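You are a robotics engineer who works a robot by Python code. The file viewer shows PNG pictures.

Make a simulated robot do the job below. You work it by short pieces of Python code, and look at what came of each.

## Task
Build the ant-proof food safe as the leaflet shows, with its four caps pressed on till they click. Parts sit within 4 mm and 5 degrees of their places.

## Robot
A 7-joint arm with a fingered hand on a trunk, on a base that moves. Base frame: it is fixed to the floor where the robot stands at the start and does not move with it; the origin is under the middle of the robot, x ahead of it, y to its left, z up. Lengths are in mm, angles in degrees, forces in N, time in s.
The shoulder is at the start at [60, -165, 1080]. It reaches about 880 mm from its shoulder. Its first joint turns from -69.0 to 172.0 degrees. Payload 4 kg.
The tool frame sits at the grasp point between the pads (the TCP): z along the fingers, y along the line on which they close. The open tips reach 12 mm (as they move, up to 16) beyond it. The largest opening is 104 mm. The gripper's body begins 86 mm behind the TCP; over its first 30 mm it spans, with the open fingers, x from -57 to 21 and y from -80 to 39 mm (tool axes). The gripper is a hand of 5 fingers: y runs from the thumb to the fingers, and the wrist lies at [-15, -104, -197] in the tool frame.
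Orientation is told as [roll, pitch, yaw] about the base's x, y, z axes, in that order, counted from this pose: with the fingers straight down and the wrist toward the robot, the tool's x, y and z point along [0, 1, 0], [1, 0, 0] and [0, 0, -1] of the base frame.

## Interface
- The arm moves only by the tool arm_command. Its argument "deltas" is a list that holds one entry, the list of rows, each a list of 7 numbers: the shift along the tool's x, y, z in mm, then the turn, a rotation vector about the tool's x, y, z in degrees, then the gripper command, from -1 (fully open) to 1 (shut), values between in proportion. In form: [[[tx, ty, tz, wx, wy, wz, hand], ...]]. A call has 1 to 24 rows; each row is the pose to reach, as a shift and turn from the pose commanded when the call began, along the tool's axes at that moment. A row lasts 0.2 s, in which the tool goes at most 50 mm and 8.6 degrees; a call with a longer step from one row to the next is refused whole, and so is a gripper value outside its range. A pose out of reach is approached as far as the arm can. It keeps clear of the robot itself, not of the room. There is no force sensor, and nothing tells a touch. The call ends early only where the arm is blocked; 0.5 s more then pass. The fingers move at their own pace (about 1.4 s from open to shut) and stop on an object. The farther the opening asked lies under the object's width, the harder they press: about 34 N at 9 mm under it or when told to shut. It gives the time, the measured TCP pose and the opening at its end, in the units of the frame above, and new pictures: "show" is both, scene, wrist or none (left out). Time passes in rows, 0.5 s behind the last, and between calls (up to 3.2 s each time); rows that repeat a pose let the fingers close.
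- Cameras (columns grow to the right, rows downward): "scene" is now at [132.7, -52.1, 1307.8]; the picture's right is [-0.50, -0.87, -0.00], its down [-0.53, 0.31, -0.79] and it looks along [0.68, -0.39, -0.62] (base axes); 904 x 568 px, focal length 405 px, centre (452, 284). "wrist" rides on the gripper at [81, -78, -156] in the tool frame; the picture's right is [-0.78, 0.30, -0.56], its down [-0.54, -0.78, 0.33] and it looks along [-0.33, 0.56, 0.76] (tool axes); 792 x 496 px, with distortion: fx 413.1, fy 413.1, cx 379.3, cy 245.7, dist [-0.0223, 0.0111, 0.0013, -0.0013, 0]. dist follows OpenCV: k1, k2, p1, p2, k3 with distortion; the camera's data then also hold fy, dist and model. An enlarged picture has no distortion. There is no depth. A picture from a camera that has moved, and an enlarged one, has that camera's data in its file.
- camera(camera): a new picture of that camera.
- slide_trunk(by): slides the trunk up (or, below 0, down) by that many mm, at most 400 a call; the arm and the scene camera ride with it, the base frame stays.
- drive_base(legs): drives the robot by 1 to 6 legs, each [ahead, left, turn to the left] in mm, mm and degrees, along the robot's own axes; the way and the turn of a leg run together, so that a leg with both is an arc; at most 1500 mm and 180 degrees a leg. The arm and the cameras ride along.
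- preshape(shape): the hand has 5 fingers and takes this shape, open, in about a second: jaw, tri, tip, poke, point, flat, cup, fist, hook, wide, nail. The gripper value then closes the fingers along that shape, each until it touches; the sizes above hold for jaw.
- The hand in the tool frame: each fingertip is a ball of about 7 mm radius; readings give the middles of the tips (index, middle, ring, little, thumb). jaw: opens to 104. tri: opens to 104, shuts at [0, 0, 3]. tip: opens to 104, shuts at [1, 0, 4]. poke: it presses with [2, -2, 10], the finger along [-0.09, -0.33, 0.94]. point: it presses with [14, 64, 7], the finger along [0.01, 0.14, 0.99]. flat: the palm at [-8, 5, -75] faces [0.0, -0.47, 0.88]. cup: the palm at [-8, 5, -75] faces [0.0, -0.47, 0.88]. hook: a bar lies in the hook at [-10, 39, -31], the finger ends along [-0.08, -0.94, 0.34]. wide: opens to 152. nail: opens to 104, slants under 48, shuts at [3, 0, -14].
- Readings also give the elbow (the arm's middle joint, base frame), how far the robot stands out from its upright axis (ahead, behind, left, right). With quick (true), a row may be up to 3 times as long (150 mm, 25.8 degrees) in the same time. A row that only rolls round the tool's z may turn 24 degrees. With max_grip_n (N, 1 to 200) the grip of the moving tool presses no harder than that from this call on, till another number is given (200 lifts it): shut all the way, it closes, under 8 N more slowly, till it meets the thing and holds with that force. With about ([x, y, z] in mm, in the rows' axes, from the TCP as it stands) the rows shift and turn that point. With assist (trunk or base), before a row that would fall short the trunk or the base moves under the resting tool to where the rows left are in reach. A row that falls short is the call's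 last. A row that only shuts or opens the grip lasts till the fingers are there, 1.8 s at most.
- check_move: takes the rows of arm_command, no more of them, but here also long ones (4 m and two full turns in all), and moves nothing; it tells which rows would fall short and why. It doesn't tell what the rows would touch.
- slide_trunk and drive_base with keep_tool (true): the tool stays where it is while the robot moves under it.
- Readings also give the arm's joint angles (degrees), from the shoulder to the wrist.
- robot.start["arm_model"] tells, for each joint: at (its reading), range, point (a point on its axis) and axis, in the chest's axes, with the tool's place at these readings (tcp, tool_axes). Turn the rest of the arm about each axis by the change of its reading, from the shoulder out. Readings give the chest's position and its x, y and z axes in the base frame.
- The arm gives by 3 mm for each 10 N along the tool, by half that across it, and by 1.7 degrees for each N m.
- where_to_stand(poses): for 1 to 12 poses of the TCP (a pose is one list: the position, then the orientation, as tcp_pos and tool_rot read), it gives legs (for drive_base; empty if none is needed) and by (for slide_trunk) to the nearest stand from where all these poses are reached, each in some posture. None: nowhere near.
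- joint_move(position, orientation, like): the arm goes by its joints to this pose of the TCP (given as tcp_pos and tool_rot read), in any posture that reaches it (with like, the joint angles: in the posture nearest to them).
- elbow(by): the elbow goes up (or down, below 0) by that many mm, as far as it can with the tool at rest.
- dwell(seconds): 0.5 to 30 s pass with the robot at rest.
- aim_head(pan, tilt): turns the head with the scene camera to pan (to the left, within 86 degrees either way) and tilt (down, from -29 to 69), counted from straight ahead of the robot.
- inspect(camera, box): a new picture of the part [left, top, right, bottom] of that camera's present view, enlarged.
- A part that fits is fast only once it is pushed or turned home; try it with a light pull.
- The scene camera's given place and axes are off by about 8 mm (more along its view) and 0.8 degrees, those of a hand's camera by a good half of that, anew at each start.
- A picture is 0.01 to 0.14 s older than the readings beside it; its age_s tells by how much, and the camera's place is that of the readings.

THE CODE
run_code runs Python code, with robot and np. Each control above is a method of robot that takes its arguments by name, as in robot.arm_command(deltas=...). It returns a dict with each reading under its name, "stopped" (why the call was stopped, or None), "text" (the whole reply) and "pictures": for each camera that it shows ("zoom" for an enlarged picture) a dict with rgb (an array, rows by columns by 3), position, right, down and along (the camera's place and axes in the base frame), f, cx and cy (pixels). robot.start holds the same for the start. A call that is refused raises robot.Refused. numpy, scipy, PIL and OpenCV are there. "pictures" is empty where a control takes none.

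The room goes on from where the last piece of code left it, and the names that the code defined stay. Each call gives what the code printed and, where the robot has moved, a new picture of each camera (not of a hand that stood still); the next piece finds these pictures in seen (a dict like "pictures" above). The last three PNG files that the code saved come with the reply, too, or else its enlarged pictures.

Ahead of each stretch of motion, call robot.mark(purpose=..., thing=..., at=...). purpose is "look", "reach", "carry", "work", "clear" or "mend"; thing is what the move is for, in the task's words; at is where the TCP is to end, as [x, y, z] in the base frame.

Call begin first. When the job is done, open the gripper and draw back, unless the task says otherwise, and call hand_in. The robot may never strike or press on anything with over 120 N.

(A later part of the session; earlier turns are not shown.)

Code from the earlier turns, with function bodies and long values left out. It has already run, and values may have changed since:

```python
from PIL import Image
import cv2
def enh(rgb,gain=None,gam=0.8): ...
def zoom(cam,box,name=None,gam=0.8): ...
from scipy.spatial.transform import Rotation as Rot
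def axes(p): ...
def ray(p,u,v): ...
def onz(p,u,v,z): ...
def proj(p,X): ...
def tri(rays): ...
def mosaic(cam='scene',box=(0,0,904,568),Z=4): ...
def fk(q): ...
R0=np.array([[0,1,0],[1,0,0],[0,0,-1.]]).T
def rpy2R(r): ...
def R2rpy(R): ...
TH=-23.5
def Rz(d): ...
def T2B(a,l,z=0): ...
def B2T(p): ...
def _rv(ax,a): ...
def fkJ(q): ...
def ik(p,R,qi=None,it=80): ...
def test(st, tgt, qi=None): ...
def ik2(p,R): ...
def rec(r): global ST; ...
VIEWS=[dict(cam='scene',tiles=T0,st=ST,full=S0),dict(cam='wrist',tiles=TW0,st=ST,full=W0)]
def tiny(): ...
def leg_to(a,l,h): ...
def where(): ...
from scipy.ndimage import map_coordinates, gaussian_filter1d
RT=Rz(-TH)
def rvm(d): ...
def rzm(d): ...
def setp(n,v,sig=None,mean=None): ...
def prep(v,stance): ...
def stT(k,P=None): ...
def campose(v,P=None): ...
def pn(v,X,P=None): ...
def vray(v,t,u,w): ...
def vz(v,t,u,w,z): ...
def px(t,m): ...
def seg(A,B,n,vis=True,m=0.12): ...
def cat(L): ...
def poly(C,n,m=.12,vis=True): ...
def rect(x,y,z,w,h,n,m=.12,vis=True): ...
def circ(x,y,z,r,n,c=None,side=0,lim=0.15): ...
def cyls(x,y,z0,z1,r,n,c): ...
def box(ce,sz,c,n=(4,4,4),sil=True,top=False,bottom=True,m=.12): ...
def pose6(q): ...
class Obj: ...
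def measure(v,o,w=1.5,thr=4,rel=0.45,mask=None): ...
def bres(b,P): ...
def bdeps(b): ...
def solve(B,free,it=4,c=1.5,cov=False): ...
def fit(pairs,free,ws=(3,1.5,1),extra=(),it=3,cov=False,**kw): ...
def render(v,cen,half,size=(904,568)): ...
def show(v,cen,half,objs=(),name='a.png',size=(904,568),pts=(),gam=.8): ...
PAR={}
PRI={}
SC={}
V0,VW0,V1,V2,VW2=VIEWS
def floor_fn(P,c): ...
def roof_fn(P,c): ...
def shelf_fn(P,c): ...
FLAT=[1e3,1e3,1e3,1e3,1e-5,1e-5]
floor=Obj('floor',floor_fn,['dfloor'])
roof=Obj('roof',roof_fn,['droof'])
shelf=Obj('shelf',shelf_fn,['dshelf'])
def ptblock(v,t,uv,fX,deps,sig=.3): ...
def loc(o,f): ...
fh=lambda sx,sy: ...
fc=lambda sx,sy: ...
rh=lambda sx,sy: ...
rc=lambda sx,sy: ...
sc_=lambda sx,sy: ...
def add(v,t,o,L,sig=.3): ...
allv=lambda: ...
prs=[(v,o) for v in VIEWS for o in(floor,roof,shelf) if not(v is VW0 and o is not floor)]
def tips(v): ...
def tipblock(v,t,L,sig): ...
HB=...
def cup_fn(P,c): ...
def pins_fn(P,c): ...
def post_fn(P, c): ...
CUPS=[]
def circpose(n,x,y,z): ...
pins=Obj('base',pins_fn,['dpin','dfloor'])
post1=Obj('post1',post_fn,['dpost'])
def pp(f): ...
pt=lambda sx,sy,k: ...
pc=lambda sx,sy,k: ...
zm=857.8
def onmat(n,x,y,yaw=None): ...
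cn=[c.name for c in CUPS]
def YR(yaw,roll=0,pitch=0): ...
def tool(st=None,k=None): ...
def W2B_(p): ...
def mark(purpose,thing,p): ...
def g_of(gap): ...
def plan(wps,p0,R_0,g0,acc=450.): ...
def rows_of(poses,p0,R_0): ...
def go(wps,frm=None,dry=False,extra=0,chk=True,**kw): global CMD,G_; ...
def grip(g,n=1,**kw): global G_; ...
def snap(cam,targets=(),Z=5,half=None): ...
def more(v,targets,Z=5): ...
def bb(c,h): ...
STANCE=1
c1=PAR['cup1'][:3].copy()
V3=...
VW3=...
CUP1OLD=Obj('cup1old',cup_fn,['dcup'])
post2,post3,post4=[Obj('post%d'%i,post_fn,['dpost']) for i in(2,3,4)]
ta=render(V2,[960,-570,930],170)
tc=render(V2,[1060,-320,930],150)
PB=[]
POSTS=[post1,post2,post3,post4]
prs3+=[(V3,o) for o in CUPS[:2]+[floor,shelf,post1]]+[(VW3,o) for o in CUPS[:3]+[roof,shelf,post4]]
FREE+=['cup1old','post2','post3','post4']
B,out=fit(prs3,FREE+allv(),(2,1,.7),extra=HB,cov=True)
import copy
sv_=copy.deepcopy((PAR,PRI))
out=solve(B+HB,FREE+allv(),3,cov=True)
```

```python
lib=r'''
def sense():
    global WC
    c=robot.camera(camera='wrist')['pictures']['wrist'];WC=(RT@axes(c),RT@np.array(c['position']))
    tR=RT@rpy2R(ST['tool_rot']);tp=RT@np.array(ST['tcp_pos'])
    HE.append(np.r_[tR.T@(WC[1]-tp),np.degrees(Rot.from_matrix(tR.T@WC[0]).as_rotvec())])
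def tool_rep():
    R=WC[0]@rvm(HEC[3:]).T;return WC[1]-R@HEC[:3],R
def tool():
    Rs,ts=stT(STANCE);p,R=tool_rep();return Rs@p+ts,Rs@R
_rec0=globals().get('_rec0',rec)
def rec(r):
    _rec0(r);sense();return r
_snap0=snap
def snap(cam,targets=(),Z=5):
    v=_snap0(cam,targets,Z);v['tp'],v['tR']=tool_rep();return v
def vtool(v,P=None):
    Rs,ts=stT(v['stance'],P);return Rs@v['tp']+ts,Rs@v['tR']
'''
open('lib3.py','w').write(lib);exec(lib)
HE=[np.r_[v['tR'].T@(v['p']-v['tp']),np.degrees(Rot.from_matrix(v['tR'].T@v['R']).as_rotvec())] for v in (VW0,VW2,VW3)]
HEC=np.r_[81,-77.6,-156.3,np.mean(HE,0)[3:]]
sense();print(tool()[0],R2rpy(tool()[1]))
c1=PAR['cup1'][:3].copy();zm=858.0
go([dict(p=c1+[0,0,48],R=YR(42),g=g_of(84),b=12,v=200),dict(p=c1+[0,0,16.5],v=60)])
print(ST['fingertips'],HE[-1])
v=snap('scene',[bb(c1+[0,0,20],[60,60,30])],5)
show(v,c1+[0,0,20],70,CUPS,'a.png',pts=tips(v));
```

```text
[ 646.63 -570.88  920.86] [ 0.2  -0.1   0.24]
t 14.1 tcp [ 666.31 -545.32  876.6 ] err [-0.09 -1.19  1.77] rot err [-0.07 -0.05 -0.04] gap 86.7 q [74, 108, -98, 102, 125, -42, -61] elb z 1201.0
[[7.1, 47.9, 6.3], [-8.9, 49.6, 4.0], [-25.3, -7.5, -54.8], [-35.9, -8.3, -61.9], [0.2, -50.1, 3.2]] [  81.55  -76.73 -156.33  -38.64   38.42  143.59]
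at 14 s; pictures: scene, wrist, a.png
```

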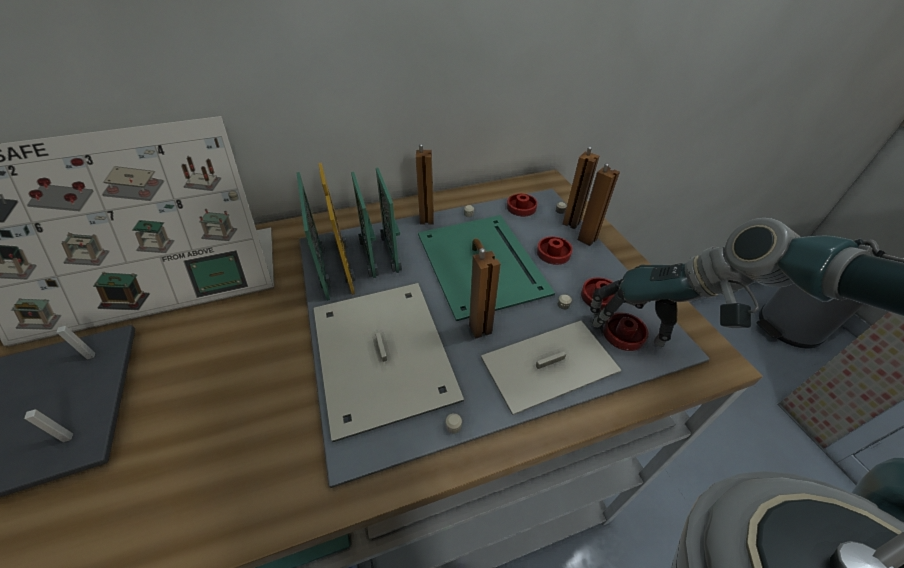

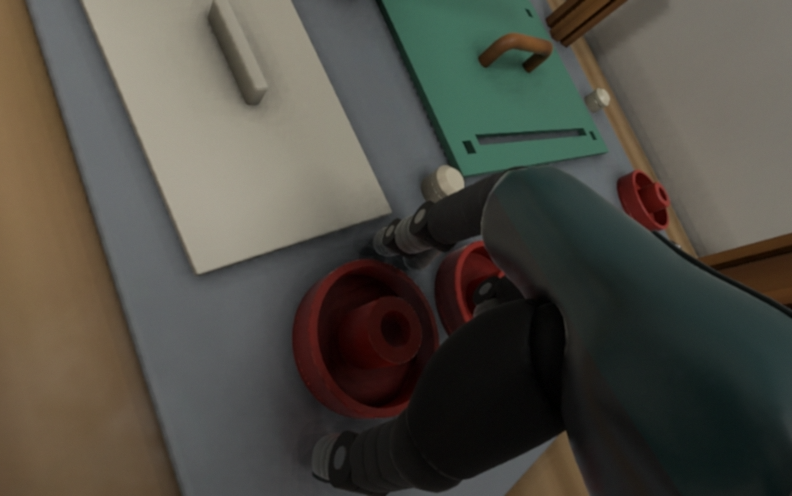

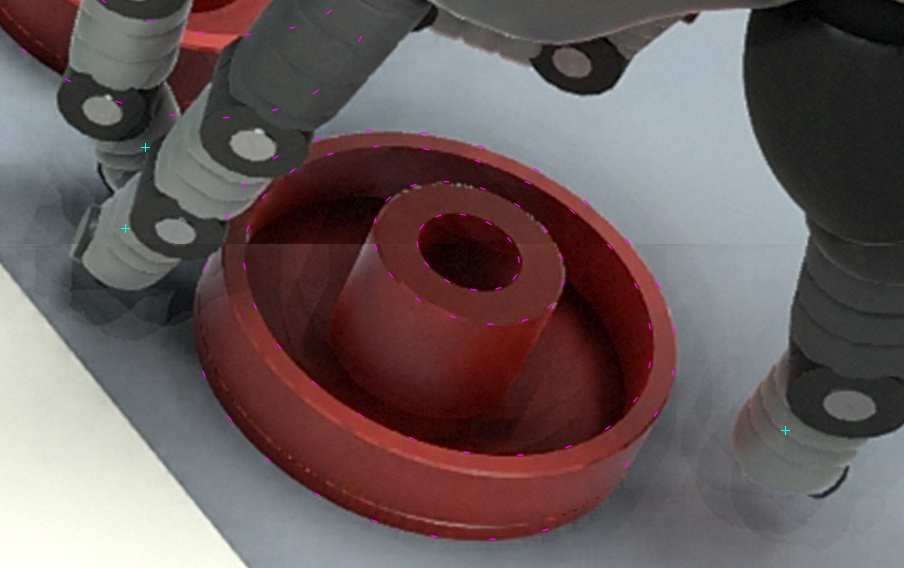

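```python
grip(1,max_grip_n=18)
v=snap('scene',[bb(c1+[0,0,20],[60,60,30])],5);w=snap('wrist',[bb(c1+[0,0,15],[36,36,15])],3)
setp('held',np.r_[c1,0,0,0],[1e3,1e3,1e3,1e-5,10,10]);held=Obj('held',cup_fn,['dcup'])
B_,out=fit([(v,held),(w,held)],['held'],(3,1.5,.8));print(out,PAR['held'],c1)
p,R=tool();print(R.T@(PAR['held'][:3]-p))
show(v,c1+[0,0,20],70,[held],'a.png',pts=tips(v));show(w,c1+[0,0,20],70,[held],'b.png',pts=tips(v));
```

```text
gap 66.6 tips [[7.6, 42.5, 6.1], [-9.3, 41.1, 4.0], [-25.1, -7.3, -60.0], [-36.3, -7.4, -64.9], [0.6, -32.6, 3.0]] tcp [ 666.09 -545.    876.46] None
{'n': 88, 'med': 1.77, 'inl': 0.55} [ 669.07 -544.38  855.22    0.     -1.53    1.62] [ 666.39 -544.13  858.33]
[-1.49  2.63 21.25]
at 16 s; pictures: scene, wrist, a.png, b.png
```

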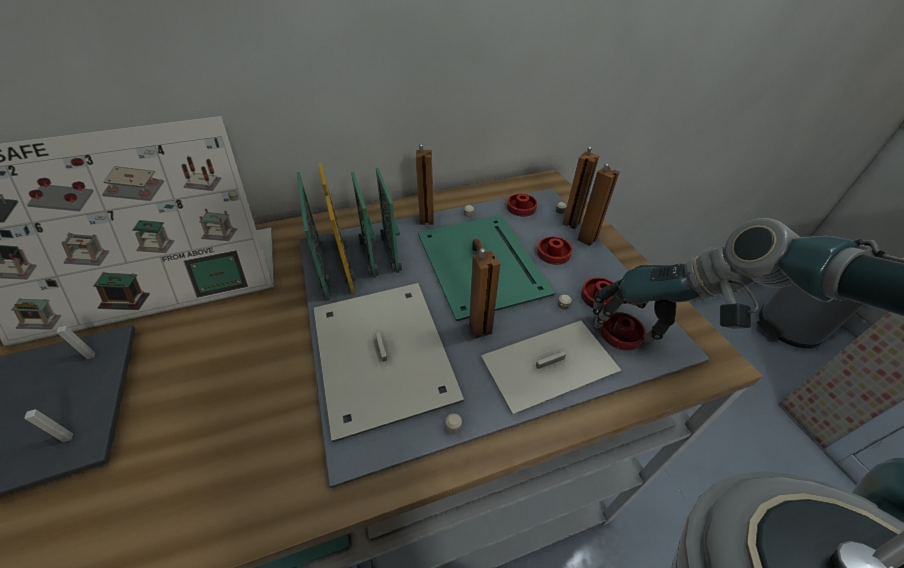

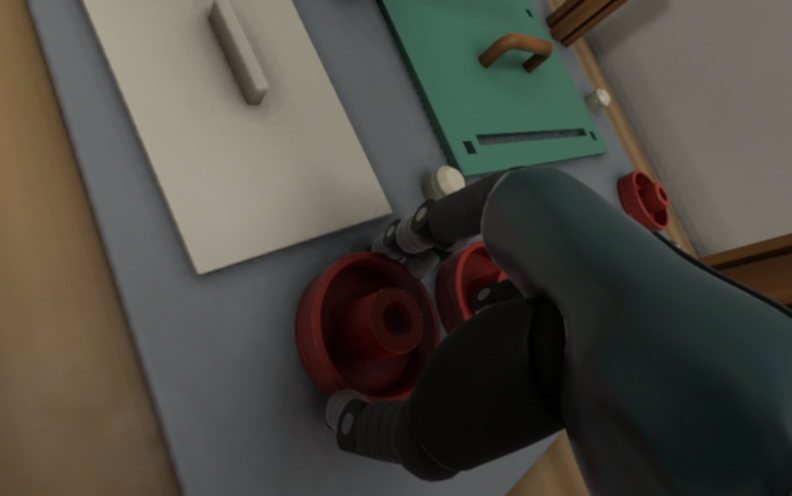

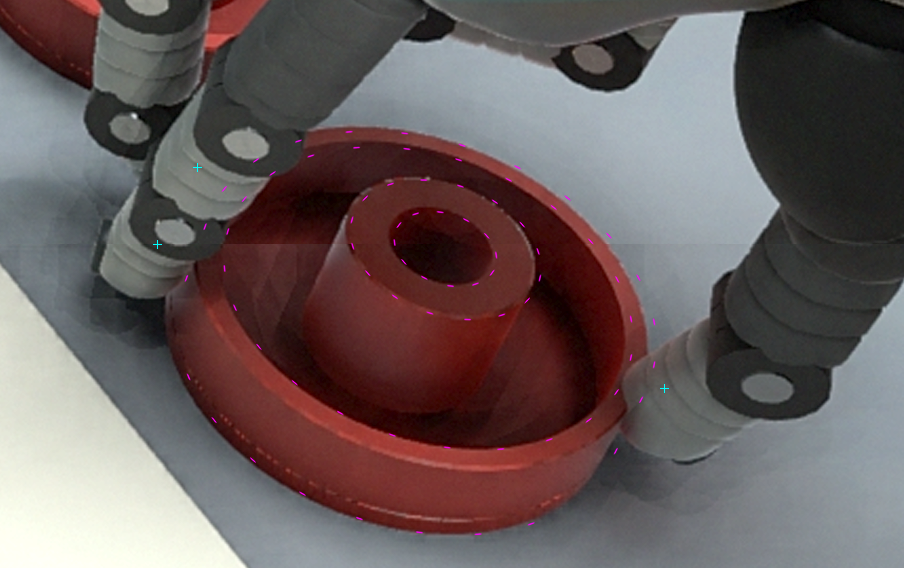

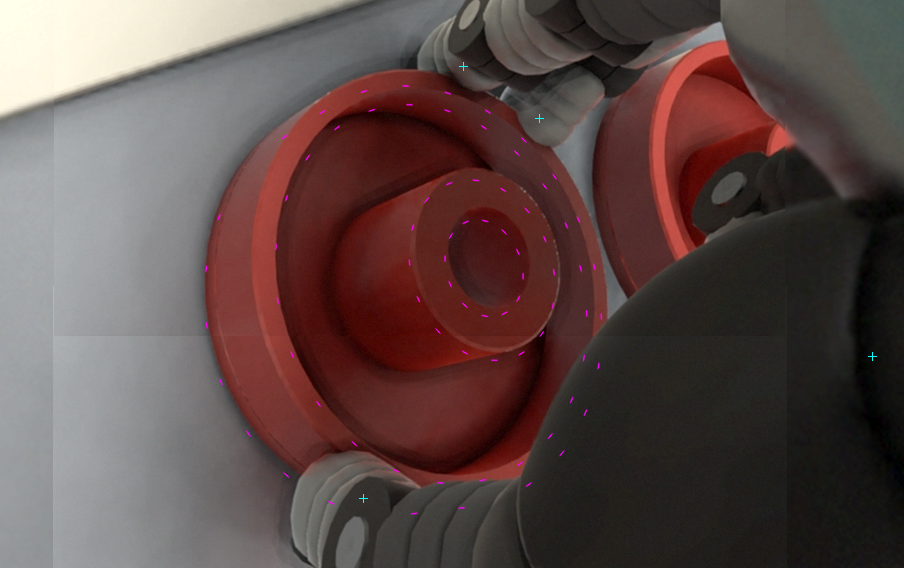

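```python
lib=r'''
def gradim(v,cen,half,ppm=4):
    n=int(2*half*ppm);t=render(v,cen,half,(n,n));I=np.log(t['rgb'].astype(np.float32)+12);I=cv2.GaussianBlur(I,(0,0),1.3)
    t['gx']=cv2.Sobel(I,cv2.CV_32F,1,0)/8;t['gy']=cv2.Sobel(I,cv2.CV_32F,0,1)/8;return t
def search(pairs,name,rng=(8,8,0),step=.6,half=None,ppm=4,cap=.03,dirs=None,mask=None):
    """coarse search of the part's shift over all the views given"""
    ax=[np.arange(-r,r+1e-6,step) if r else np.array([0.]) for r in rng];D=np.stack(np.meshgrid(*ax,indexing='ij'),-1).reshape(-1,3)
    if dirs is not None: D=D@dirs.T
    S=np.zeros(len(D))
    for v,o in pairs:
        X,T,vis=o.get(PAR,campose(v)[1])
        if mask is not None: vis=vis&mask(X)
        X=X[vis];T=T[vis];cen=(X.max(0)+X.min(0))/2
        t=gradim(v,cen,half or np.linalg.norm(X-cen,axis=1).max()*1.25+max(rng)+5,ppm);u=px(t,pn(v,X));tn=px(t,pn(v,X+T*.1))-u;tn/=np.linalg.norm(tn,axis=1)[:,None]+1e-9
        U=px(t,pn(v,(X[None]+D[:,None]).reshape(-1,3))).reshape(len(D),-1,2);U=np.clip(np.round(U).astype(int),0,t['gx'].shape[0]-1)
        gx=t['gx'][U[...,1],U[...,0]];gy=t['gy'][U[...,1],U[...,0]]
        gn=np.linalg.norm(-gx*tn[None,:,1,None]+gy*tn[None,:,0,None],axis=-1);gt=np.linalg.norm(gx*tn[None,:,0,None]+gy*tn[None,:,1,None],axis=-1)
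        S+=np.tanh(np.maximum(gn-gt,0)/cap).mean(1)
    i=S.argmax();PAR[name][:3]+=D[i];return D[i],round(S[i]/len(pairs),2)
'''
open('lib4.py','w').write(lib);exec(lib)
PAR['held']=np.r_[c1,0,0,0]
print(search([(v,held),(w,held)],'held',(8,8,2)))
B_,out=fit([(v,held),(w,held)],['held'],(1.5,.8),thr=2.5);print(out,PAR['held'],R.T@(PAR['held'][:3]-p))
ta=show(v,c1+[0,0,20],70,[held],'a.png',pts=tips(v));tb=show(w,c1+[0,0,20],70,[held],'b.png',pts=tips(v));
print(tips(v)[[0,1,4]],tri([vray(v,ta,668,412),vray(w,tb,347,503)]),tri([vray(v,ta,143,258),vray(w,tb,455,55)]))
```

```text
(array([ 4. ,  1.6, -2. ]), np.float64(0.85))
{'n': 134, 'med': 0.94, 'inl': 0.78} [ 669.84 -541.93  856.83    0.      0.41   -0.3 ] [-0.18  4.84 19.62]
[[ 692.62 -510.94  870.33]
 [ 702.88 -524.44  872.47]
 [ 641.45 -566.36  873.47]] (array([ 639.4 , -566.23,  871.09]), [np.float64(0.6309340112594065), np.float64(0.6309340112592126)]) (array([ 692.3 , -508.43,  869.09]), [np.float64(0.49774791094271537), np.float64(0.49774791094250836)])
at 16 s; pictures: a.png, b.png
```

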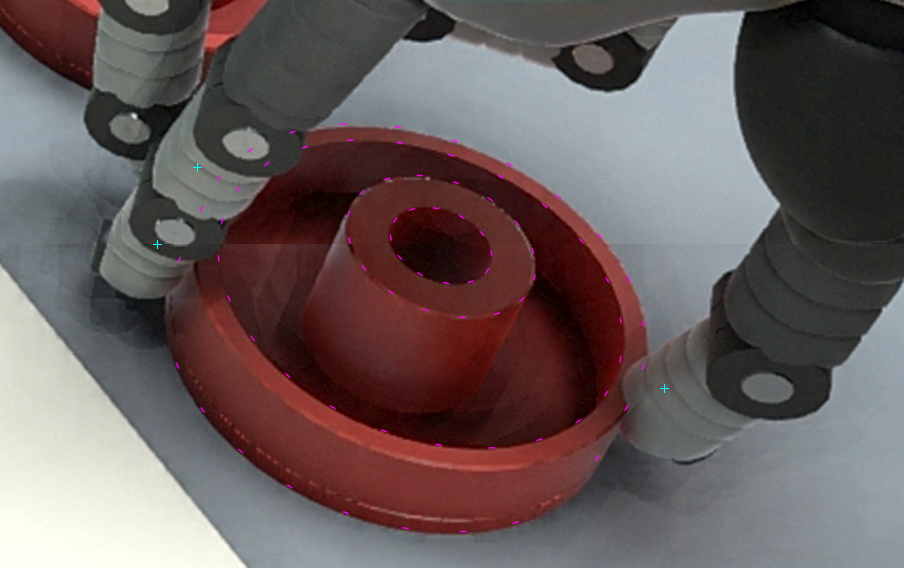

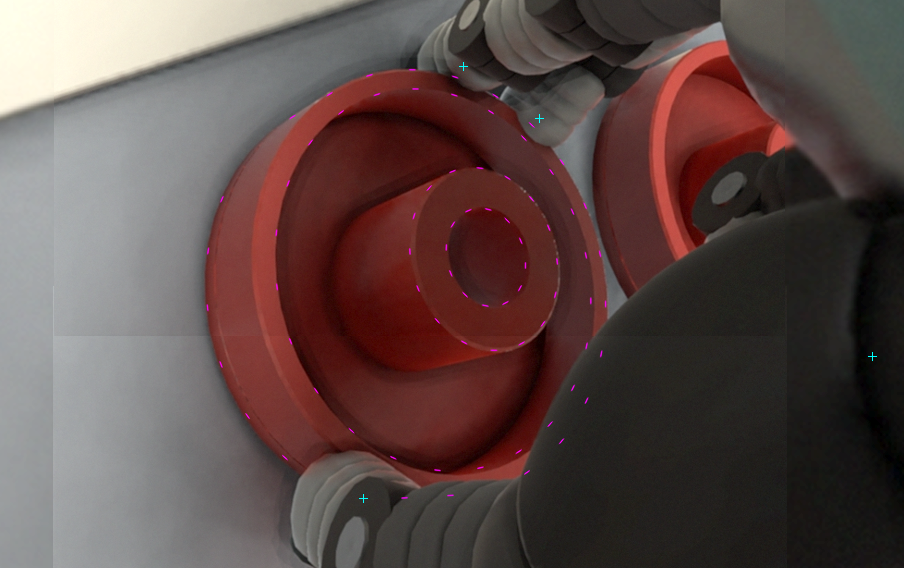

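```python
V4,VW4=v,w
more(VW4,[bb(PAR['shelf'][:3],[60,100,0]),bb(PAR['roof'][:3],[130,100,0]),bb(PAR['cup4'][:3],35)],3)
more(V4,[bb(PAR['shelf'][:3],[60,100,0]),bb(PAR['roof'][:3],[130,100,0])],4)
setp('cup1g',np.r_[PAR['held'][:2],zm,0,0,0],[1e3,1e3,.3,1e-5,.3,.3]);g1=Obj('cup1g',cup_fn,['dcup'])
KEEP=B
new=[(V4,g1),(VW4,g1),(V4,shelf),(V4,roof),(VW4,shelf),(VW4,roof),(VW4,CUPS[3])]
FREE+=['cup1g']
B2,out=fit(new,FREE+allv(),(1.5,.8),extra=KEEP+HB,cov=True,thr=2.5)
for k in ['scene','wrist','cup1g','cup2','base','v%d'%V4['id'],'v%d'%VW4['id']]: print(k,PAR[k],out['sd'][k])
print([(len(b['idx']),np.median(abs(bres(b,PAR))).round(2)) for b in B2],[bres(b,PAR) for b in HB]);KEEP=KEEP+B2
tiny()
```

```text
scene [  0.37   0.51   0.06  -7.17   4.79 -14.29  -0.07] [0.03 0.06 0.07 0.7  0.39 0.66 0.06]
wrist [ 0.22  0.04 -0.05 -2.27 -1.54 11.79 -0.12] [0.06 0.05 0.07 0.39 0.37 0.46 0.08]
cup1g [ 669.24 -540.95  857.93    0.      0.12    0.25] [0.45 0.39 0.27 0.   0.11 0.1 ]
cup2 [ 752.98 -554.45  857.88    0.      0.      0.  ] [0.46 0.4  0.29 0.   0.   0.  ]
base [820.64 377.72 866.84  92.17   0.     0.  ] [1.31 0.8  0.36 0.09 0.   0.  ]
v8 [-0.04 -0.03  0.03  0.31 -0.5  -0.22] [0.03 0.03 0.03 0.25 0.26 0.21]
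v9 [ 0.14 -0.11  0.16 -0.11 -0.17  0.04] [0.04 0.04 0.04 0.23 0.25 0.23]
[(74, np.float64(0.5)), (62, np.float64(1.02)), (40, np.float64(0.27)), (96, np.float64(0.41)), (20, np.float64(0.53)), (74, np.float64(0.57)), (72, np.float64(0.57))] [array([ 0.98,  1.09, -0.52, -0.33,  0.31,  0.02, -1.33,  2.17]), array([-1.25,  1.23, -0.12, -1.05,  0.15,  0.73])]
at 16 s; pictures: t.png
```

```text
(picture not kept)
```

```python
lib=r'''
def drive(a,l,h):
    global STANCE
    r=rec(robot.drive_base(legs=[leg_to(a,l,h)]));STANCE+=1
    setp('s%d'%STANCE,[0,0,0],[2,2,.2]);SC[STANCE]=RT@np.array(ST['robot x, y, heading'][:2]+[0]);where();return r
def lookat(X,dpan=0,dtilt=0):
    x,y,hd=ST['robot x, y, heading'];c=B2T(ST['chest position'])+[0,0,200];d=np.array(X,float)-c
    pan=np.degrees(np.arctan2(d[1],d[0]))-(hd-TH)+dpan;tilt=np.degrees(np.arctan2(-d[2],np.hypot(d[0],d[1])-110))+dtilt
    return rec(robot.aim_head(pan=float(np.clip(pan,-86,86)),tilt=float(np.clip(tilt,-29,69))))
_prep0=globals().get('_prep0',prep)
def prep(v,stance):
    _prep0(v,stance)
    if v['cam']=='wrist': PRI['v%d'%v['id']]=(np.zeros(6),np.array([.15,.15,.15,.6,.6,.6]))
    else: PRI['v%d'%v['id']]=(np.zeros(6),np.array([.08,.08,.08,.4,.4,.4]))
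    return v
def pinpos(k):
    R,t=pins.RT();sx,sy=dict(A=(1,1),B=(-1,1),C=(-1,-1),D=(1,-1))[k]
    return t+R@np.array([sx*100,sy*70,0.])
'''
open('lib5.py','w').write(lib);exec(lib)
for v in VIEWS:
    if v['cam']=='wrist': PRI['v%d'%v['id']]=(np.zeros(6),np.array([.15,.15,.15,.6,.6,.6]))
print({k:pinpos(k) for k in 'ABCD'})
mark('carry','first cup',pinpos('B')+[0,0,19])
p,R=tool()
go([dict(p=p+[0,0,70],b=40,v=120),dict(p=[620,-330,1000],R=YR(70))])
drive(250,290,15)
lookat([820,360,900])
print(ST['fingertips'])
```

```text
{'A': array([746.9 , 474.99, 866.84]), 'B': array([754.49, 275.14, 866.84]), 'C': array([894.39, 280.45, 866.84]), 'D': array([886.8 , 480.3 , 866.84])}
t 18.3 tcp [ 619.19 -330.74 1000.31] err [-0.81 -0.74  0.31] rot err [-0.24  0.34  0.04] gap 65.1 q [75, 102, -73, 132, 115, -59, -36] elb z 1202.2
robot T [251.2 284.9] 14.8 chest [ 251.53  282.2  1181.6 ] tcp T [640.5  114.17 999.4 ] rot [ 0.3  0.2 51.6] yawT 75.1 gap 65.1 q [ 75. 102. -73. 132. 115. -59. -36.] elbow [ 386. -197. 1201.] t 21.2 None
[[7.6, 42.5, 6.1], [-8.3, 41.8, 3.5], [-24.5, -3.9, -66.3], [-37.0, -4.9, -71.0], [1.4, -34.1, 3.1]]
at 22 s; pictures: scene, wrist
```

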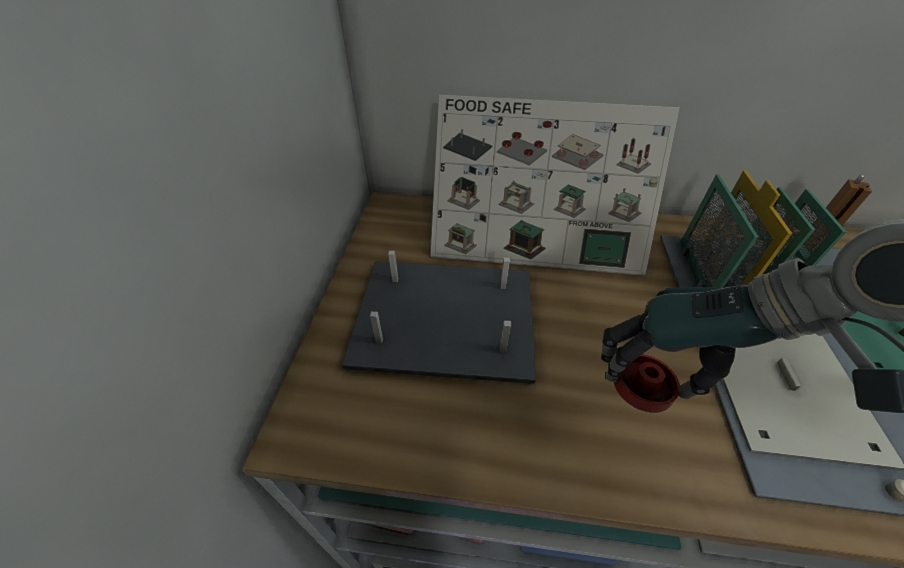

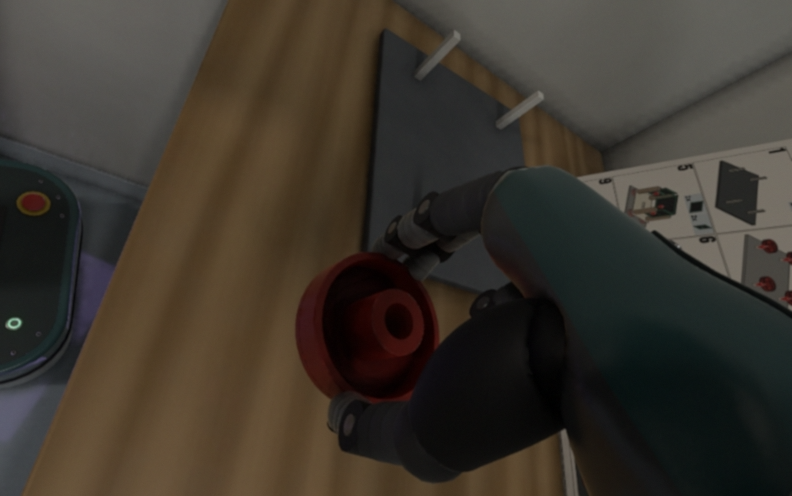

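```python
def held_pose_from(rel,p,R):
    """rel=(R,t) of the part in the tool frame -> 6 numbers"""
    Rw=R@rel[0];return to6(Rw,p+R@rel[1])
def to6(Rw,t):
    # R = Rz(yaw) exp(rx,ry,0)
    z=Rw[:,2];ax=np.cross([0,0,1.],z);an=np.arctan2(np.linalg.norm(ax),z[2]);ax=ax/(np.linalg.norm(ax)+1e-12)*np.degrees(an)
    Y=rvm(ax).T@Rw;yaw=np.degrees(np.arctan2(Y[1,0],Y[0,0]));l=rzm(yaw).T@ax
    return np.r_[t,yaw,l[0],l[1]]
def rel_of(name,p,R):
    Rw,t=pose6(PAR[name]);return R.T@Rw,R.T@(t-p)
REL=rel_of('cup1g',*vtool(VW4))
p,R=tool();q=held_pose_from(REL,p,R);setp('h5',q,[1e3,1e3,1e3,1e-5,10,10]);h5=Obj('h5',cup_fn,['dcup'])
V5=snap('scene',[bb(pinpos(k)+[0,0,35],[8,8,36]) for k in 'ABCD']+[bb(q[:3]+[0,0,14],[34,34,14])],6)
more(V5,[bb(PAR['floor'][:3],[125,95,0]),bb([821,378,860],[125,155,5]),np.array([[955,10,870],[955,420,870],[1060,10,1130],[1060,420,1130]])],4)
VW5=snap('wrist',[bb(q[:3]+[0,0,14],[34,34,14]),bb(pinpos('A')+[0,0,35],[8,8,36]),bb(pinpos('D')+[0,0,35],[8,8,36])],3)
print(search([(V5,h5),(VW5,h5)],'h5',(3,3,3)))
B2,out=fit([(V5,pins),(V5,floor),(VW5,pins),(V5,h5),(VW5,h5)],['h5','s2','v%d'%V5['id'],'v%d'%VW5['id']],(3,1.5,.8),thr=2.5);print(out,PAR['s2'])
FREE+=['h5']
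B2,out=fit([(V5,pins),(V5,floor),(VW5,pins),(V5,h5),(VW5,h5)],FREE+allv(),(.8,),thr=2.5,extra=KEEP+HB,cov=True)
for k in ['scene','wrist','base','dpin','h5','s2','v%d'%V5['id'],'v%d'%VW5['id']]: print(k,PAR[k],out['sd'][k])
print([(len(b['idx']),np.median(abs(bres(b,PAR))).round(2)) for b in B2]);KEEP=KEEP+B2
print(REL[1],R2rpy(REL[0]@R0));REL=rel_of('h5',*vtool(VW5));print(REL[1],REL[0][:,2])
show(V5,[821,378,900],170,[pins],'a.png');show(V5,q[:3]+[0,0,14],60,[h5],'b.png');show(VW5,q[:3]+[0,0,14],60,[h5],'c.png');
```

```text
(array([ 0.6, -0.6, -1.2]), np.float64(0.69))
{'n': 306, 'med': 0.46, 'inl': 0.93} [-0.48  0.76  0.  ]
scene [  0.38   0.49   0.03  -6.81   4.72 -14.03  -0.05] [0.03 0.06 0.07 0.69 0.42 0.68 0.05]
wrist [ 0.22  0.   -0.09 -2.3  -1.94 11.94 -0.14] [0.08 0.08 0.09 0.49 0.46 0.56 0.08]
base [820.22 377.52 866.87  92.21   0.     0.  ] [1.3  0.86 0.35 0.09 0.   0.  ]
dpin [ 9.39 68.81] [0.03 0.09]
h5 [641.75 119.11 983.29  32.98   1.94   1.89] [0.96 0.65 0.36 0.   0.09 0.09]
s2 [-0.84  0.59  0.  ] [1.   0.76 0.07]
v10 [ 0.06  0.03 -0.02  0.33  0.13  0.45] [0.04 0.05 0.05 0.36 0.32 0.3 ]
v11 [-0.02 -0.09 -0.04 -0.29 -0.96 -0.24] [0.08 0.08 0.09 0.42 0.48 0.41]
[(80, np.float64(0.42)), (51, np.float64(0.32)), (44, np.float64(0.17)), (66, np.float64(0.41)), (67, np.float64(0.74))]
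[ 0.95  5.05 18.53] [-179.78   -0.32  131.96]
[ 1.9   4.69 17.59] [-0.04 -0.   -1.  ]
at 22 s; pictures: a.png, b.png, c.png
```

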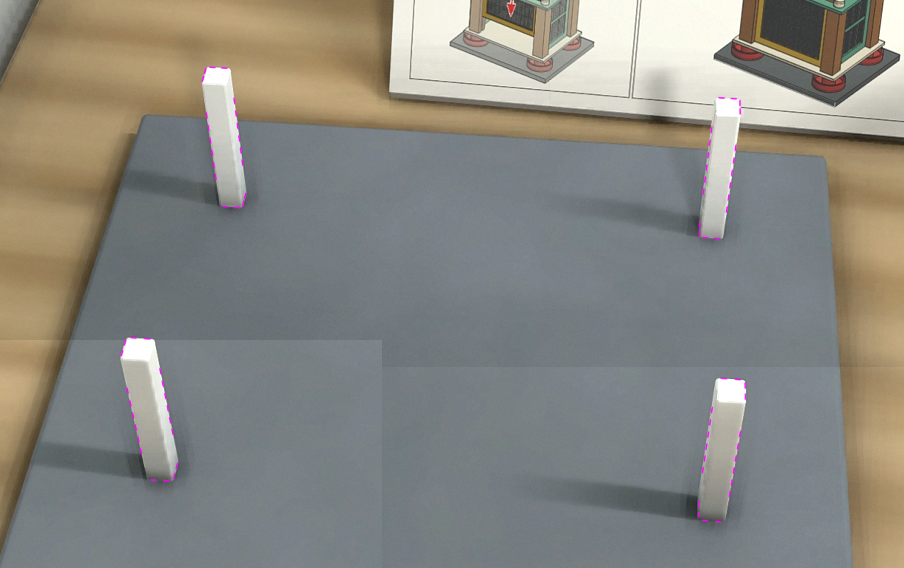

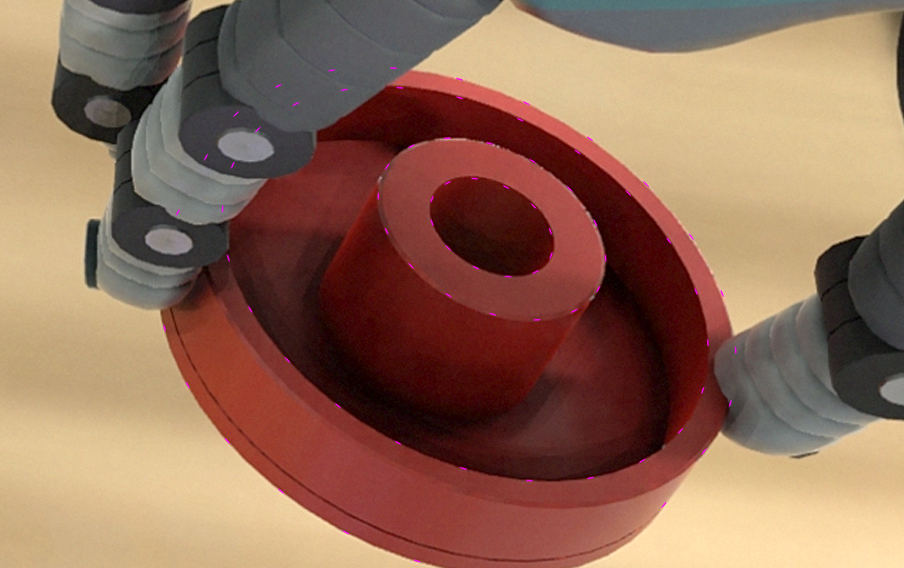

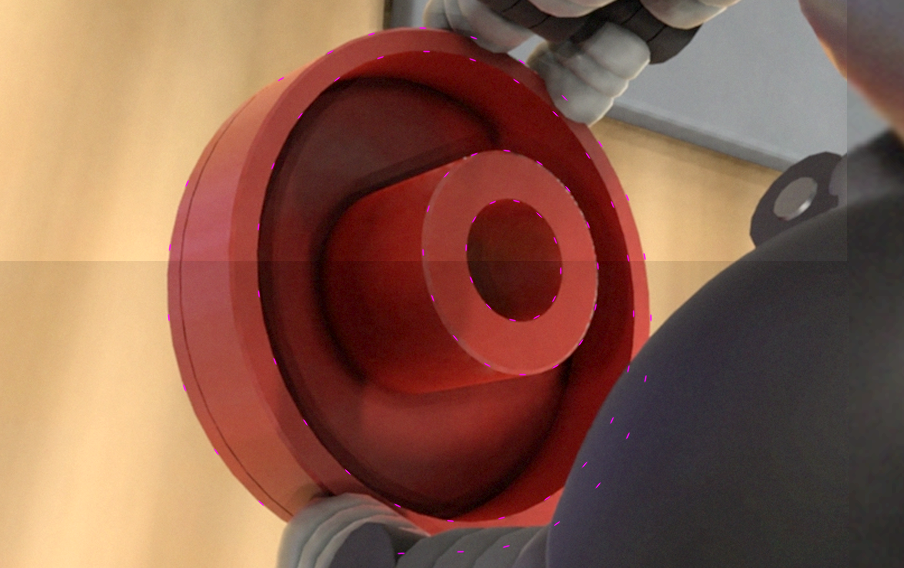

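```python
lib=r'''
def tool_for(t,yaw,rel=None,tilt=(0,0)):
    rel=rel or REL;R=rzm(yaw)@rvm([tilt[0],tilt[1],0])@rel[0].T;return dict(p=np.array(t,float)-R@rel[1],R=R)
def part_yaw_for(tool_yaw,rel=None):
    rel=rel or REL;return to6(YR(tool_yaw)@rel[0],np.zeros(3))[3]
NH=[10]
def locate(fn,deps,refs,stgt,wtgt,size,rng=(2,2,2),Zs=6,Zw=3,roundpart=False,ws=(1.5,.8),sig=(1.5,1.5,1.5,1.5,1.5,1.5),mask=None,wrefs=None,thr=2.5,free=(),keep=False):
    """pictures of both cameras; fit of the held part and of the views against the parts that stand"""
    global REL,V,VW,H,BL
    p,R=tool();q=held_pose_from(REL,p,R);NH[0]+=1;n='h%d'%NH[0];s=np.array(sig,float)
    if roundpart:s[3]=1e-5
    setp(n,q,s);H=Obj(n,fn,deps);Rw,t=H.RT();own=[x@Rw.T+t for x in size]
    V=snap('scene',list(stgt)+own,Zs);VW=snap('wrist',list(wtgt)+own,Zw)
    wrefs=refs if wrefs is None else wrefs
    fv=['v%d'%V['id'],'v%d'%VW['id'],'s%d'%STANCE]+list(free)
    rp=[(V,o) for o in refs]+[(VW,o) for o in wrefs]
    if rp: fit(rp,fv,(2,1),thr=thr)
    if max(rng)>0: sr=search([(V,H),(VW,H)],n,rng);PRI[n]=(PAR[n].copy(),s)
    else: sr=None
    BL,out=fit(rp+[(V,H),(VW,H)],fv+[n],ws,thr=thr,cov=True)
    old=REL;REL=rel_of(n,*tool())
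    print('search',sr,'fit',[(b['o'].name,len(b['idx']),float(np.median(abs(bres(b,PAR))).round(2))) for b in BL if len(b['idx'])])
    print('part',PAR[n],'sd',out['sd'][n],'rel change',REL[1]-old[1],'views',PAR[fv[0]],PAR[fv[1]],PAR[fv[2]])
    return PAR[n]
def duo(cen,half,objs,name='a.png',cenw=None,halfw=None,pts=(),size=(600,600)):
    a=show(V,cen,half,objs,None,size,pts)['im'];b=show(VW,cen if cenw is None else cenw,halfw or half,objs,None,size,pts)['im']
    Image.fromarray(np.hstack([a,b])).save(name)
'''
open('lib6.py','w').write(lib);exec(lib)
PINH=68.8
tg=pinpos('B')+[0,0,PINH+6];py=part_yaw_for(85)
go([dict(tool_for(tg+[0,0,25],py),b=22),dict(tool_for(tg,py),v=70)])
pinT=[bb(pinpos(k)+[0,0,35],[8,8,36]) for k in 'ABCD']
q=locate(cup_fn,['dcup'],[pins],pinT,pinT[:2]+pinT[3:],[bb([0,0,14],[34,34,14])],roundpart=True)
print('offset',q[:3]-tg)
duo(tg,80,[H,pins]);show(VW,[800,380,900],200,[H,pins],'b.png');
```

```text
t 25.2 tcp [752.1  269.68 959.41] err [-2.75 -0.46  0.09] rot err [-0.24 -0.12  0.23] gap 64.9 q [74, 64, -74, 113, 97, -59, -27] elb z 1142.1
search (array([ 1. , -1.4, -0.2]), np.float64(0.68)) fit [('base', 55, 0.47), ('base', 24, 0.64), ('h11', 49, 2.69), ('h11', 68, 0.74)]
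part [753.53 273.27 941.7   43.27  -1.28  -0.69] sd [0.19 0.1  0.23 0.   0.13 0.12] rel change [-1.39 -0.24  0.09] views [ 0.    0.01 -0.02 -0.13 -0.21 -0.39] [ 0.19  0.16 -0.01 -0.    0.48  0.15] [-0.09 -0.73  0.07]
offset [-0.6  -1.63  0.03]
at 25 s; pictures: scene, wrist, a.png, b.png
```

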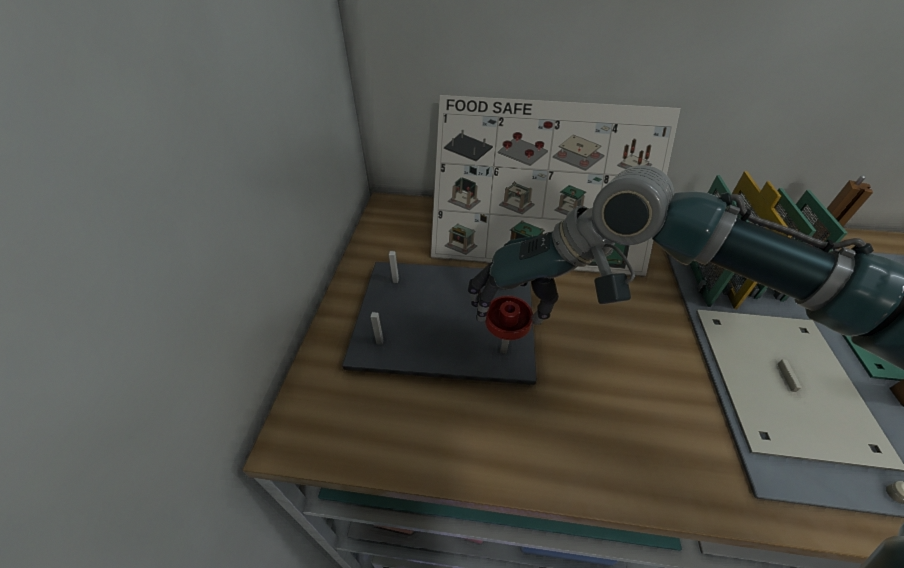

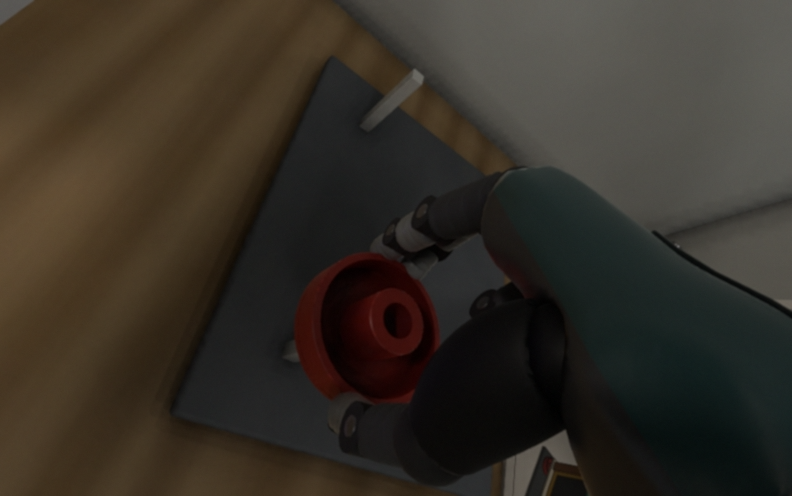

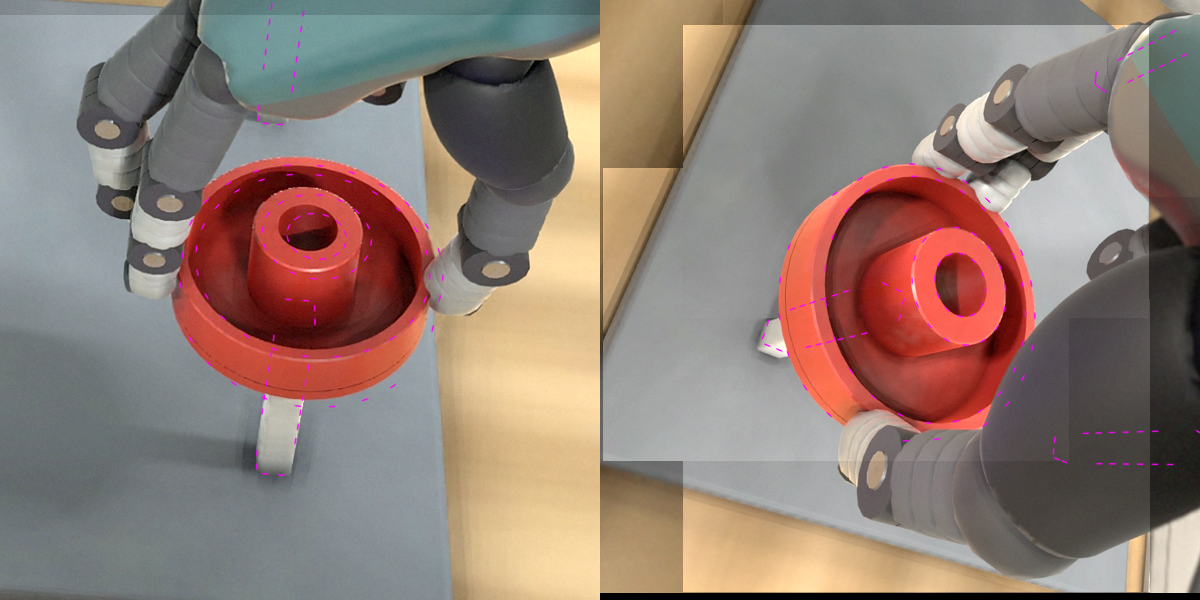

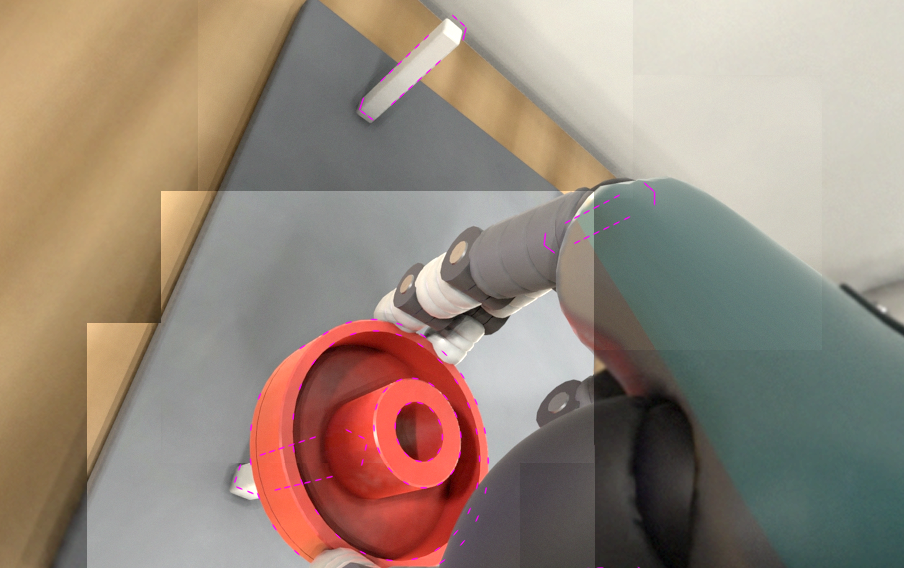

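```python
lib=r'''
def hsv(c):
    c=np.asarray(c,np.float32);sh=c.shape;o=cv2.cvtColor((c/255).reshape(-1,1,3),cv2.COLOR_RGB2HSV).reshape(sh);return o[...,0],o[...,1],o[...,2]
def c_red(c): h,s,v=hsv(c);return ((h<16)|(h>335))&(s>.3)
def c_pin(c): h,s,v=hsv(c);return (s<.22)&(v>.2)
def c_green(c): h,s,v=hsv(c);return (h>125)&(h<175)&(s>.25)
def c_brown(c): h,s,v=hsv(c);return (h>10)&(h<42)&(s>.38)
def c_cream(c): h,s,v=hsv(c);return (s<.25)&(v>.2)&(h>25)&(h<110)
def c_yellow(c): h,s,v=hsv(c);return (h>34)&(h<60)&(s>.55)
def c_wood(c): h,s,v=hsv(c);return (h>22)&(h<48)&(s>.2)
def hidden(v,X,occ):
    """occ: list of point sets (convex bodies) that may stand before X"""
    R,p,k=campose(v);m=pn(v,X);hid=np.zeros(len(X),bool)
    for eq in occ:
        d=X-p;num=-(eq[:,:3]@p+eq[:,3]);den=d@eq[:,:3].T
        with np.errstate(divide='ignore',invalid='ignore'): t=num[None]/den
        t0=np.where(den<0,t,-np.inf).max(1);t1=np.where(den>0,t,np.inf).min(1)
        hid|=(t0<t1)&(t1>0)&(t0<1-2.5/np.linalg.norm(d,axis=1))
    return hid
from scipy.spatial import ConvexHull
def hull(P,grow=0):
    eq=np.unique(ConvexHull(P).equations.round(5),axis=0);eq[:,3]-=grow;return eq
HANDPOLY=np.array([[478,215],[492,172],[550,160],[660,225],[792,290],[792,496],[585,496],[560,445],[455,490],[400,440],[412,375],[470,312],[465,270]],np.int32)
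def handhid(v,X):
    if v['cam']=='wrist':
        u=px(v['full'],pn(v,X));return np.array([cv2.pointPolygonTest(HANDPOLY,(float(a),float(b)),False)>0 for a,b in u])
    p,R=vtool(v);P=np.array([[x,y,z] for x in(-55,22) for y,z in((-65,-70),(30,-80),(-150,-200),(-70,-230))],float)
    return hidden(v,X,[hull(P@R.T+p)])
OCC=[]
def shift2d(v,o,X,T,rng):
    R,p,k=campose(v);cen=(X.max(0)+X.min(0))/2;D=(cen-p)@R[:,2];m=pn(v,X);m0=pn(v,cen)[0]
    half=abs(m-m0).max()*D+rng+4;ppm=float(np.clip(500/half,2,5));t=gradim(v,cen,half,ppm)
    u=px(t,m);tn=px(t,pn(v,X+T*.1))-u;tn/=np.linalg.norm(tn,axis=1)[:,None]+1e-9
    r=int(rng*ppm);d=np.stack(np.meshgrid(np.arange(-r,r+1),np.arange(-r,r+1)),-1).reshape(-1,2);n=t['gx'].shape[0]
    U=np.clip(np.round(u[None]+d[:,None]).astype(int),0,n-1);gx=t['gx'][U[...,1],U[...,0]];gy=t['gy'][U[...,1],U[...,0]]
    gn=np.linalg.norm(-gx*tn[None,:,1,None]+gy*tn[None,:,0,None],axis=-1);gt=np.linalg.norm(gx*tn[None,:,0,None]+gy*tn[None,:,1,None],axis=-1)
    s=np.tanh(np.maximum(gn-gt,0)/.04)
    col=getattr(o,'col',None)
    if col: s=s*cv2.dilate(col(t['rgb']).astype(np.uint8),np.ones((5,5),np.uint8))[U[...,1],U[...,0]]
    S=s.mean(1)-.04*(d**2).sum(1)/max(r,1)**2;return d[S.argmax()]/t['f']
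def measure(v,o,w=1.5,thr=2.5,rel=0.45,mask=None,pre=0):
    R,p,k=campose(v);X,T,vis=o.get(PAR,p)
    vis=vis&(((X-p)@R[:,2])>30);m=pn(v,X)
    u=px(v['full'],m);H_,W_=v['full']['rgb'].shape[:2];vis&=(u[:,0]>2)&(u[:,0]<W_-2)&(u[:,1]>2)&(u[:,1]<H_-2)
    vis&=~handhid(v,X)
    if OCC: vis&=~hidden(v,X,[e for oo,e in OCC if oo is not o])
    tn=pn(v,X+T*.2)-m;ln=np.linalg.norm(tn,axis=1);tn/=ln[:,None]+1e-12;nn=np.stack([-tn[:,1],tn[:,0]],1)
    if mask is not None: vis=vis&mask(X)
    if getattr(o,'mask',None): vis=vis&o.mask(v,X)
    if pre and vis.sum()>5: m=m+shift2d(v,o,X[vis],T[vis],pre)
    idx=[];M=[];done=~vis;col=getattr(o,'col',None)
    for t in sorted(v['tiles'],key=lambda t:-t['f']):
        z=t['f']/405;W=max(3,int(round(w*z)))+3;H_,W_=t['rgb'].shape[:2];u=px(t,m);mg=W+3
        ok=np.where(~done&(u[:,0]>mg)&(u[:,0]<W_-mg)&(u[:,1]>mg)&(u[:,1]<H_-mg))[0]
        if not len(ok):continue
        done[ok]=True
        s=np.arange(-W-3,W+3.1,.5);a=np.linspace(-.6*z,.6*z,5)
        G=u[ok,None,None,:]+s[None,:,None,None]*nn[ok,None,None,:]+a[None,None,:,None]*tn[ok,None,None,:]
        pr=np.stack([map_coordinates(t['rgb'][...,ch],[G[...,1],G[...,0]],order=1,output=float,mode='nearest').mean(2) for ch in range(3)],-1)
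        g=np.linalg.norm(gaussian_filter1d(pr,1.8 if v['cam']=='scene' else 2.5,axis=1,order=1,mode='nearest'),axis=2)*2
        cg=col(pr) if col else None
        for j,i in enumerate(ok):
            gg=g[j];pk=[q for q in range(11,len(s)-11) if gg[q]>=gg[q-1] and gg[q]>gg[q+1] and gg[q]>thr*.5 and (cg is None or cg[j,q-6] or cg[j,q+6])]
            if not pk:continue
            mx=max(gg[q] for q in pk);pk=[q for q in pk if gg[q]>rel*mx];q=min(pk,key=lambda q:abs(s[q]))
            d=s[q]+.5*.5*(gg[q-1]-gg[q+1])/(gg[q-1]-2*gg[q]+gg[q+1])
            idx.append(i);M.append(m[i]+nn[i]*d/t['f'])
    idx=np.array(idx,int)
    return dict(v=v,o=o,idx=idx,M=np.array(M).reshape(-1,2),N=nn[idx],sig=(.15 if v['cam']=='scene' else .3)/405)
def mk(name,fn,deps,col=None,pose=None):
    o=Obj(name,fn,deps,pose);o.col=col;return o
def pin1(sx,sy):
    def f(P,c):
        s,h=P['dpin'];hx,hy=P['dfloor'][2:4];return box((sx*hx/2,sy*hy/2,h/2),(s,s,h),c,(2,2,10),m=.2)
    return f
def plate_fn(P,c):
    L,W,t,ox,oy=P['dplate'];return box((ox,oy,-t/2),(L,W,t),c,(12,10,0),bottom=False,m=.06)
def report(BL): return [(b['v']['cam'][0],b['o'].name,len(b['idx']),float(np.median(abs(bres(b,PAR))).round(2))) for b in BL if len(b['idx'])]
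'''
open('lib7.py','w').write(lib);exec(lib)
PIN={k:mk('pin'+k,pin1(*s),['dpin','dfloor'],c_pin,'base') for k,s in dict(A=(1,1),B=(-1,1),C=(-1,-1),D=(1,-1)).items()}
setp('dplate',[298,238,12,0,0],[5,5,1e-5,2,2]);plate=mk('plate',plate_fn,['dplate'],c_wood,'base')
B3,out=fit([(V5,plate),(V0,plate),(V2,plate),(VW5,plate)],['dplate'],(3,1.5,.8));print(PAR['dplate'],report(B3))
H.col=c_red
def cuphull(o):
    R,t=o.RT();return hull(np.vstack([circ(0,0,0,34,12)[0],circ(0,0,17,34,12)[0],circ(0,0,28,14,8)[0]])@R.T+t,2)
OCC=[(H,cuphull(H))]
PRI['v%d'%VW['id']]=(np.zeros(6),np.array([.4,.4,.4,2.5,2.5,2.5]));PRI[H.name][1][:3]=5
prs_=[(v,o) for v in (V,VW) for o in list(PIN.values())+[plate,H]]
fv=['v%d'%V['id'],'v%d'%VW['id'],H.name]
BL=[measure(v,o,1,pre=5) for v,o in prs_];print(solve(BL,fv,5,c=3),report(BL))
BL,out=fit(prs_,fv,(1.2,.8),cov=True);print(report(BL))
for k in fv: print(k,PAR[k],out['sd'][k])
print('offset',PAR[H.name][:3]-tg)
duo(tg,80,[H,pins,plate]);show(VW,[800,380,900],200,[H,pins,plate],'b.png');
```

```text
[298.18 237.26  12.    -0.74   0.24] [('s', 'plate', 30, 0.28), ('s', 'plate', 18, 0.39), ('s', 'plate', 6, 0.16), ('w', 'plate', 13, 1.44)]
{'n': 255, 'med': 0.39, 'inl': 0.94} [('s', 'pinA', 25, 0.25), ('s', 'pinB', 8, 1.6), ('s', 'pinD', 28, 0.23), ('s', 'plate', 24, 1.64), ('s', 'h11', 71, 0.37), ('w', 'pinA', 24, 0.26), ('w', 'pinB', 2, 9.99), ('w', 'plate', 10, 0.26), ('w', 'h11', 63, 0.74)]
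[('s', 'pinA', 25, 0.14), ('s', 'pinB', 6, 1.68), ('s', 'pinD', 28, 0.24), ('s', 'plate', 25, 1.58), ('s', 'h11', 71, 0.37), ('w', 'pinA', 24, 0.26), ('w', 'pinB', 3, 1.85), ('w', 'plate', 9, 0.37), ('w', 'h11', 63, 0.71)]
v12 [ 0.04  0.03  0.   -0.35  0.34 -0.42] [0.03 0.03 0.03 0.31 0.33 0.22]
v13 [-0.14  0.03  0.06  2.44 -3.28 -0.07] [0.08 0.05 0.04 0.27 0.43 0.25]
h11 [753.6  275.54 944.14  43.27  -1.73  -0.49] [0.25 0.09 0.28 0.   0.12 0.11]
offset [-0.53  0.64  2.48]
at 25 s; pictures: a.png, b.png
```

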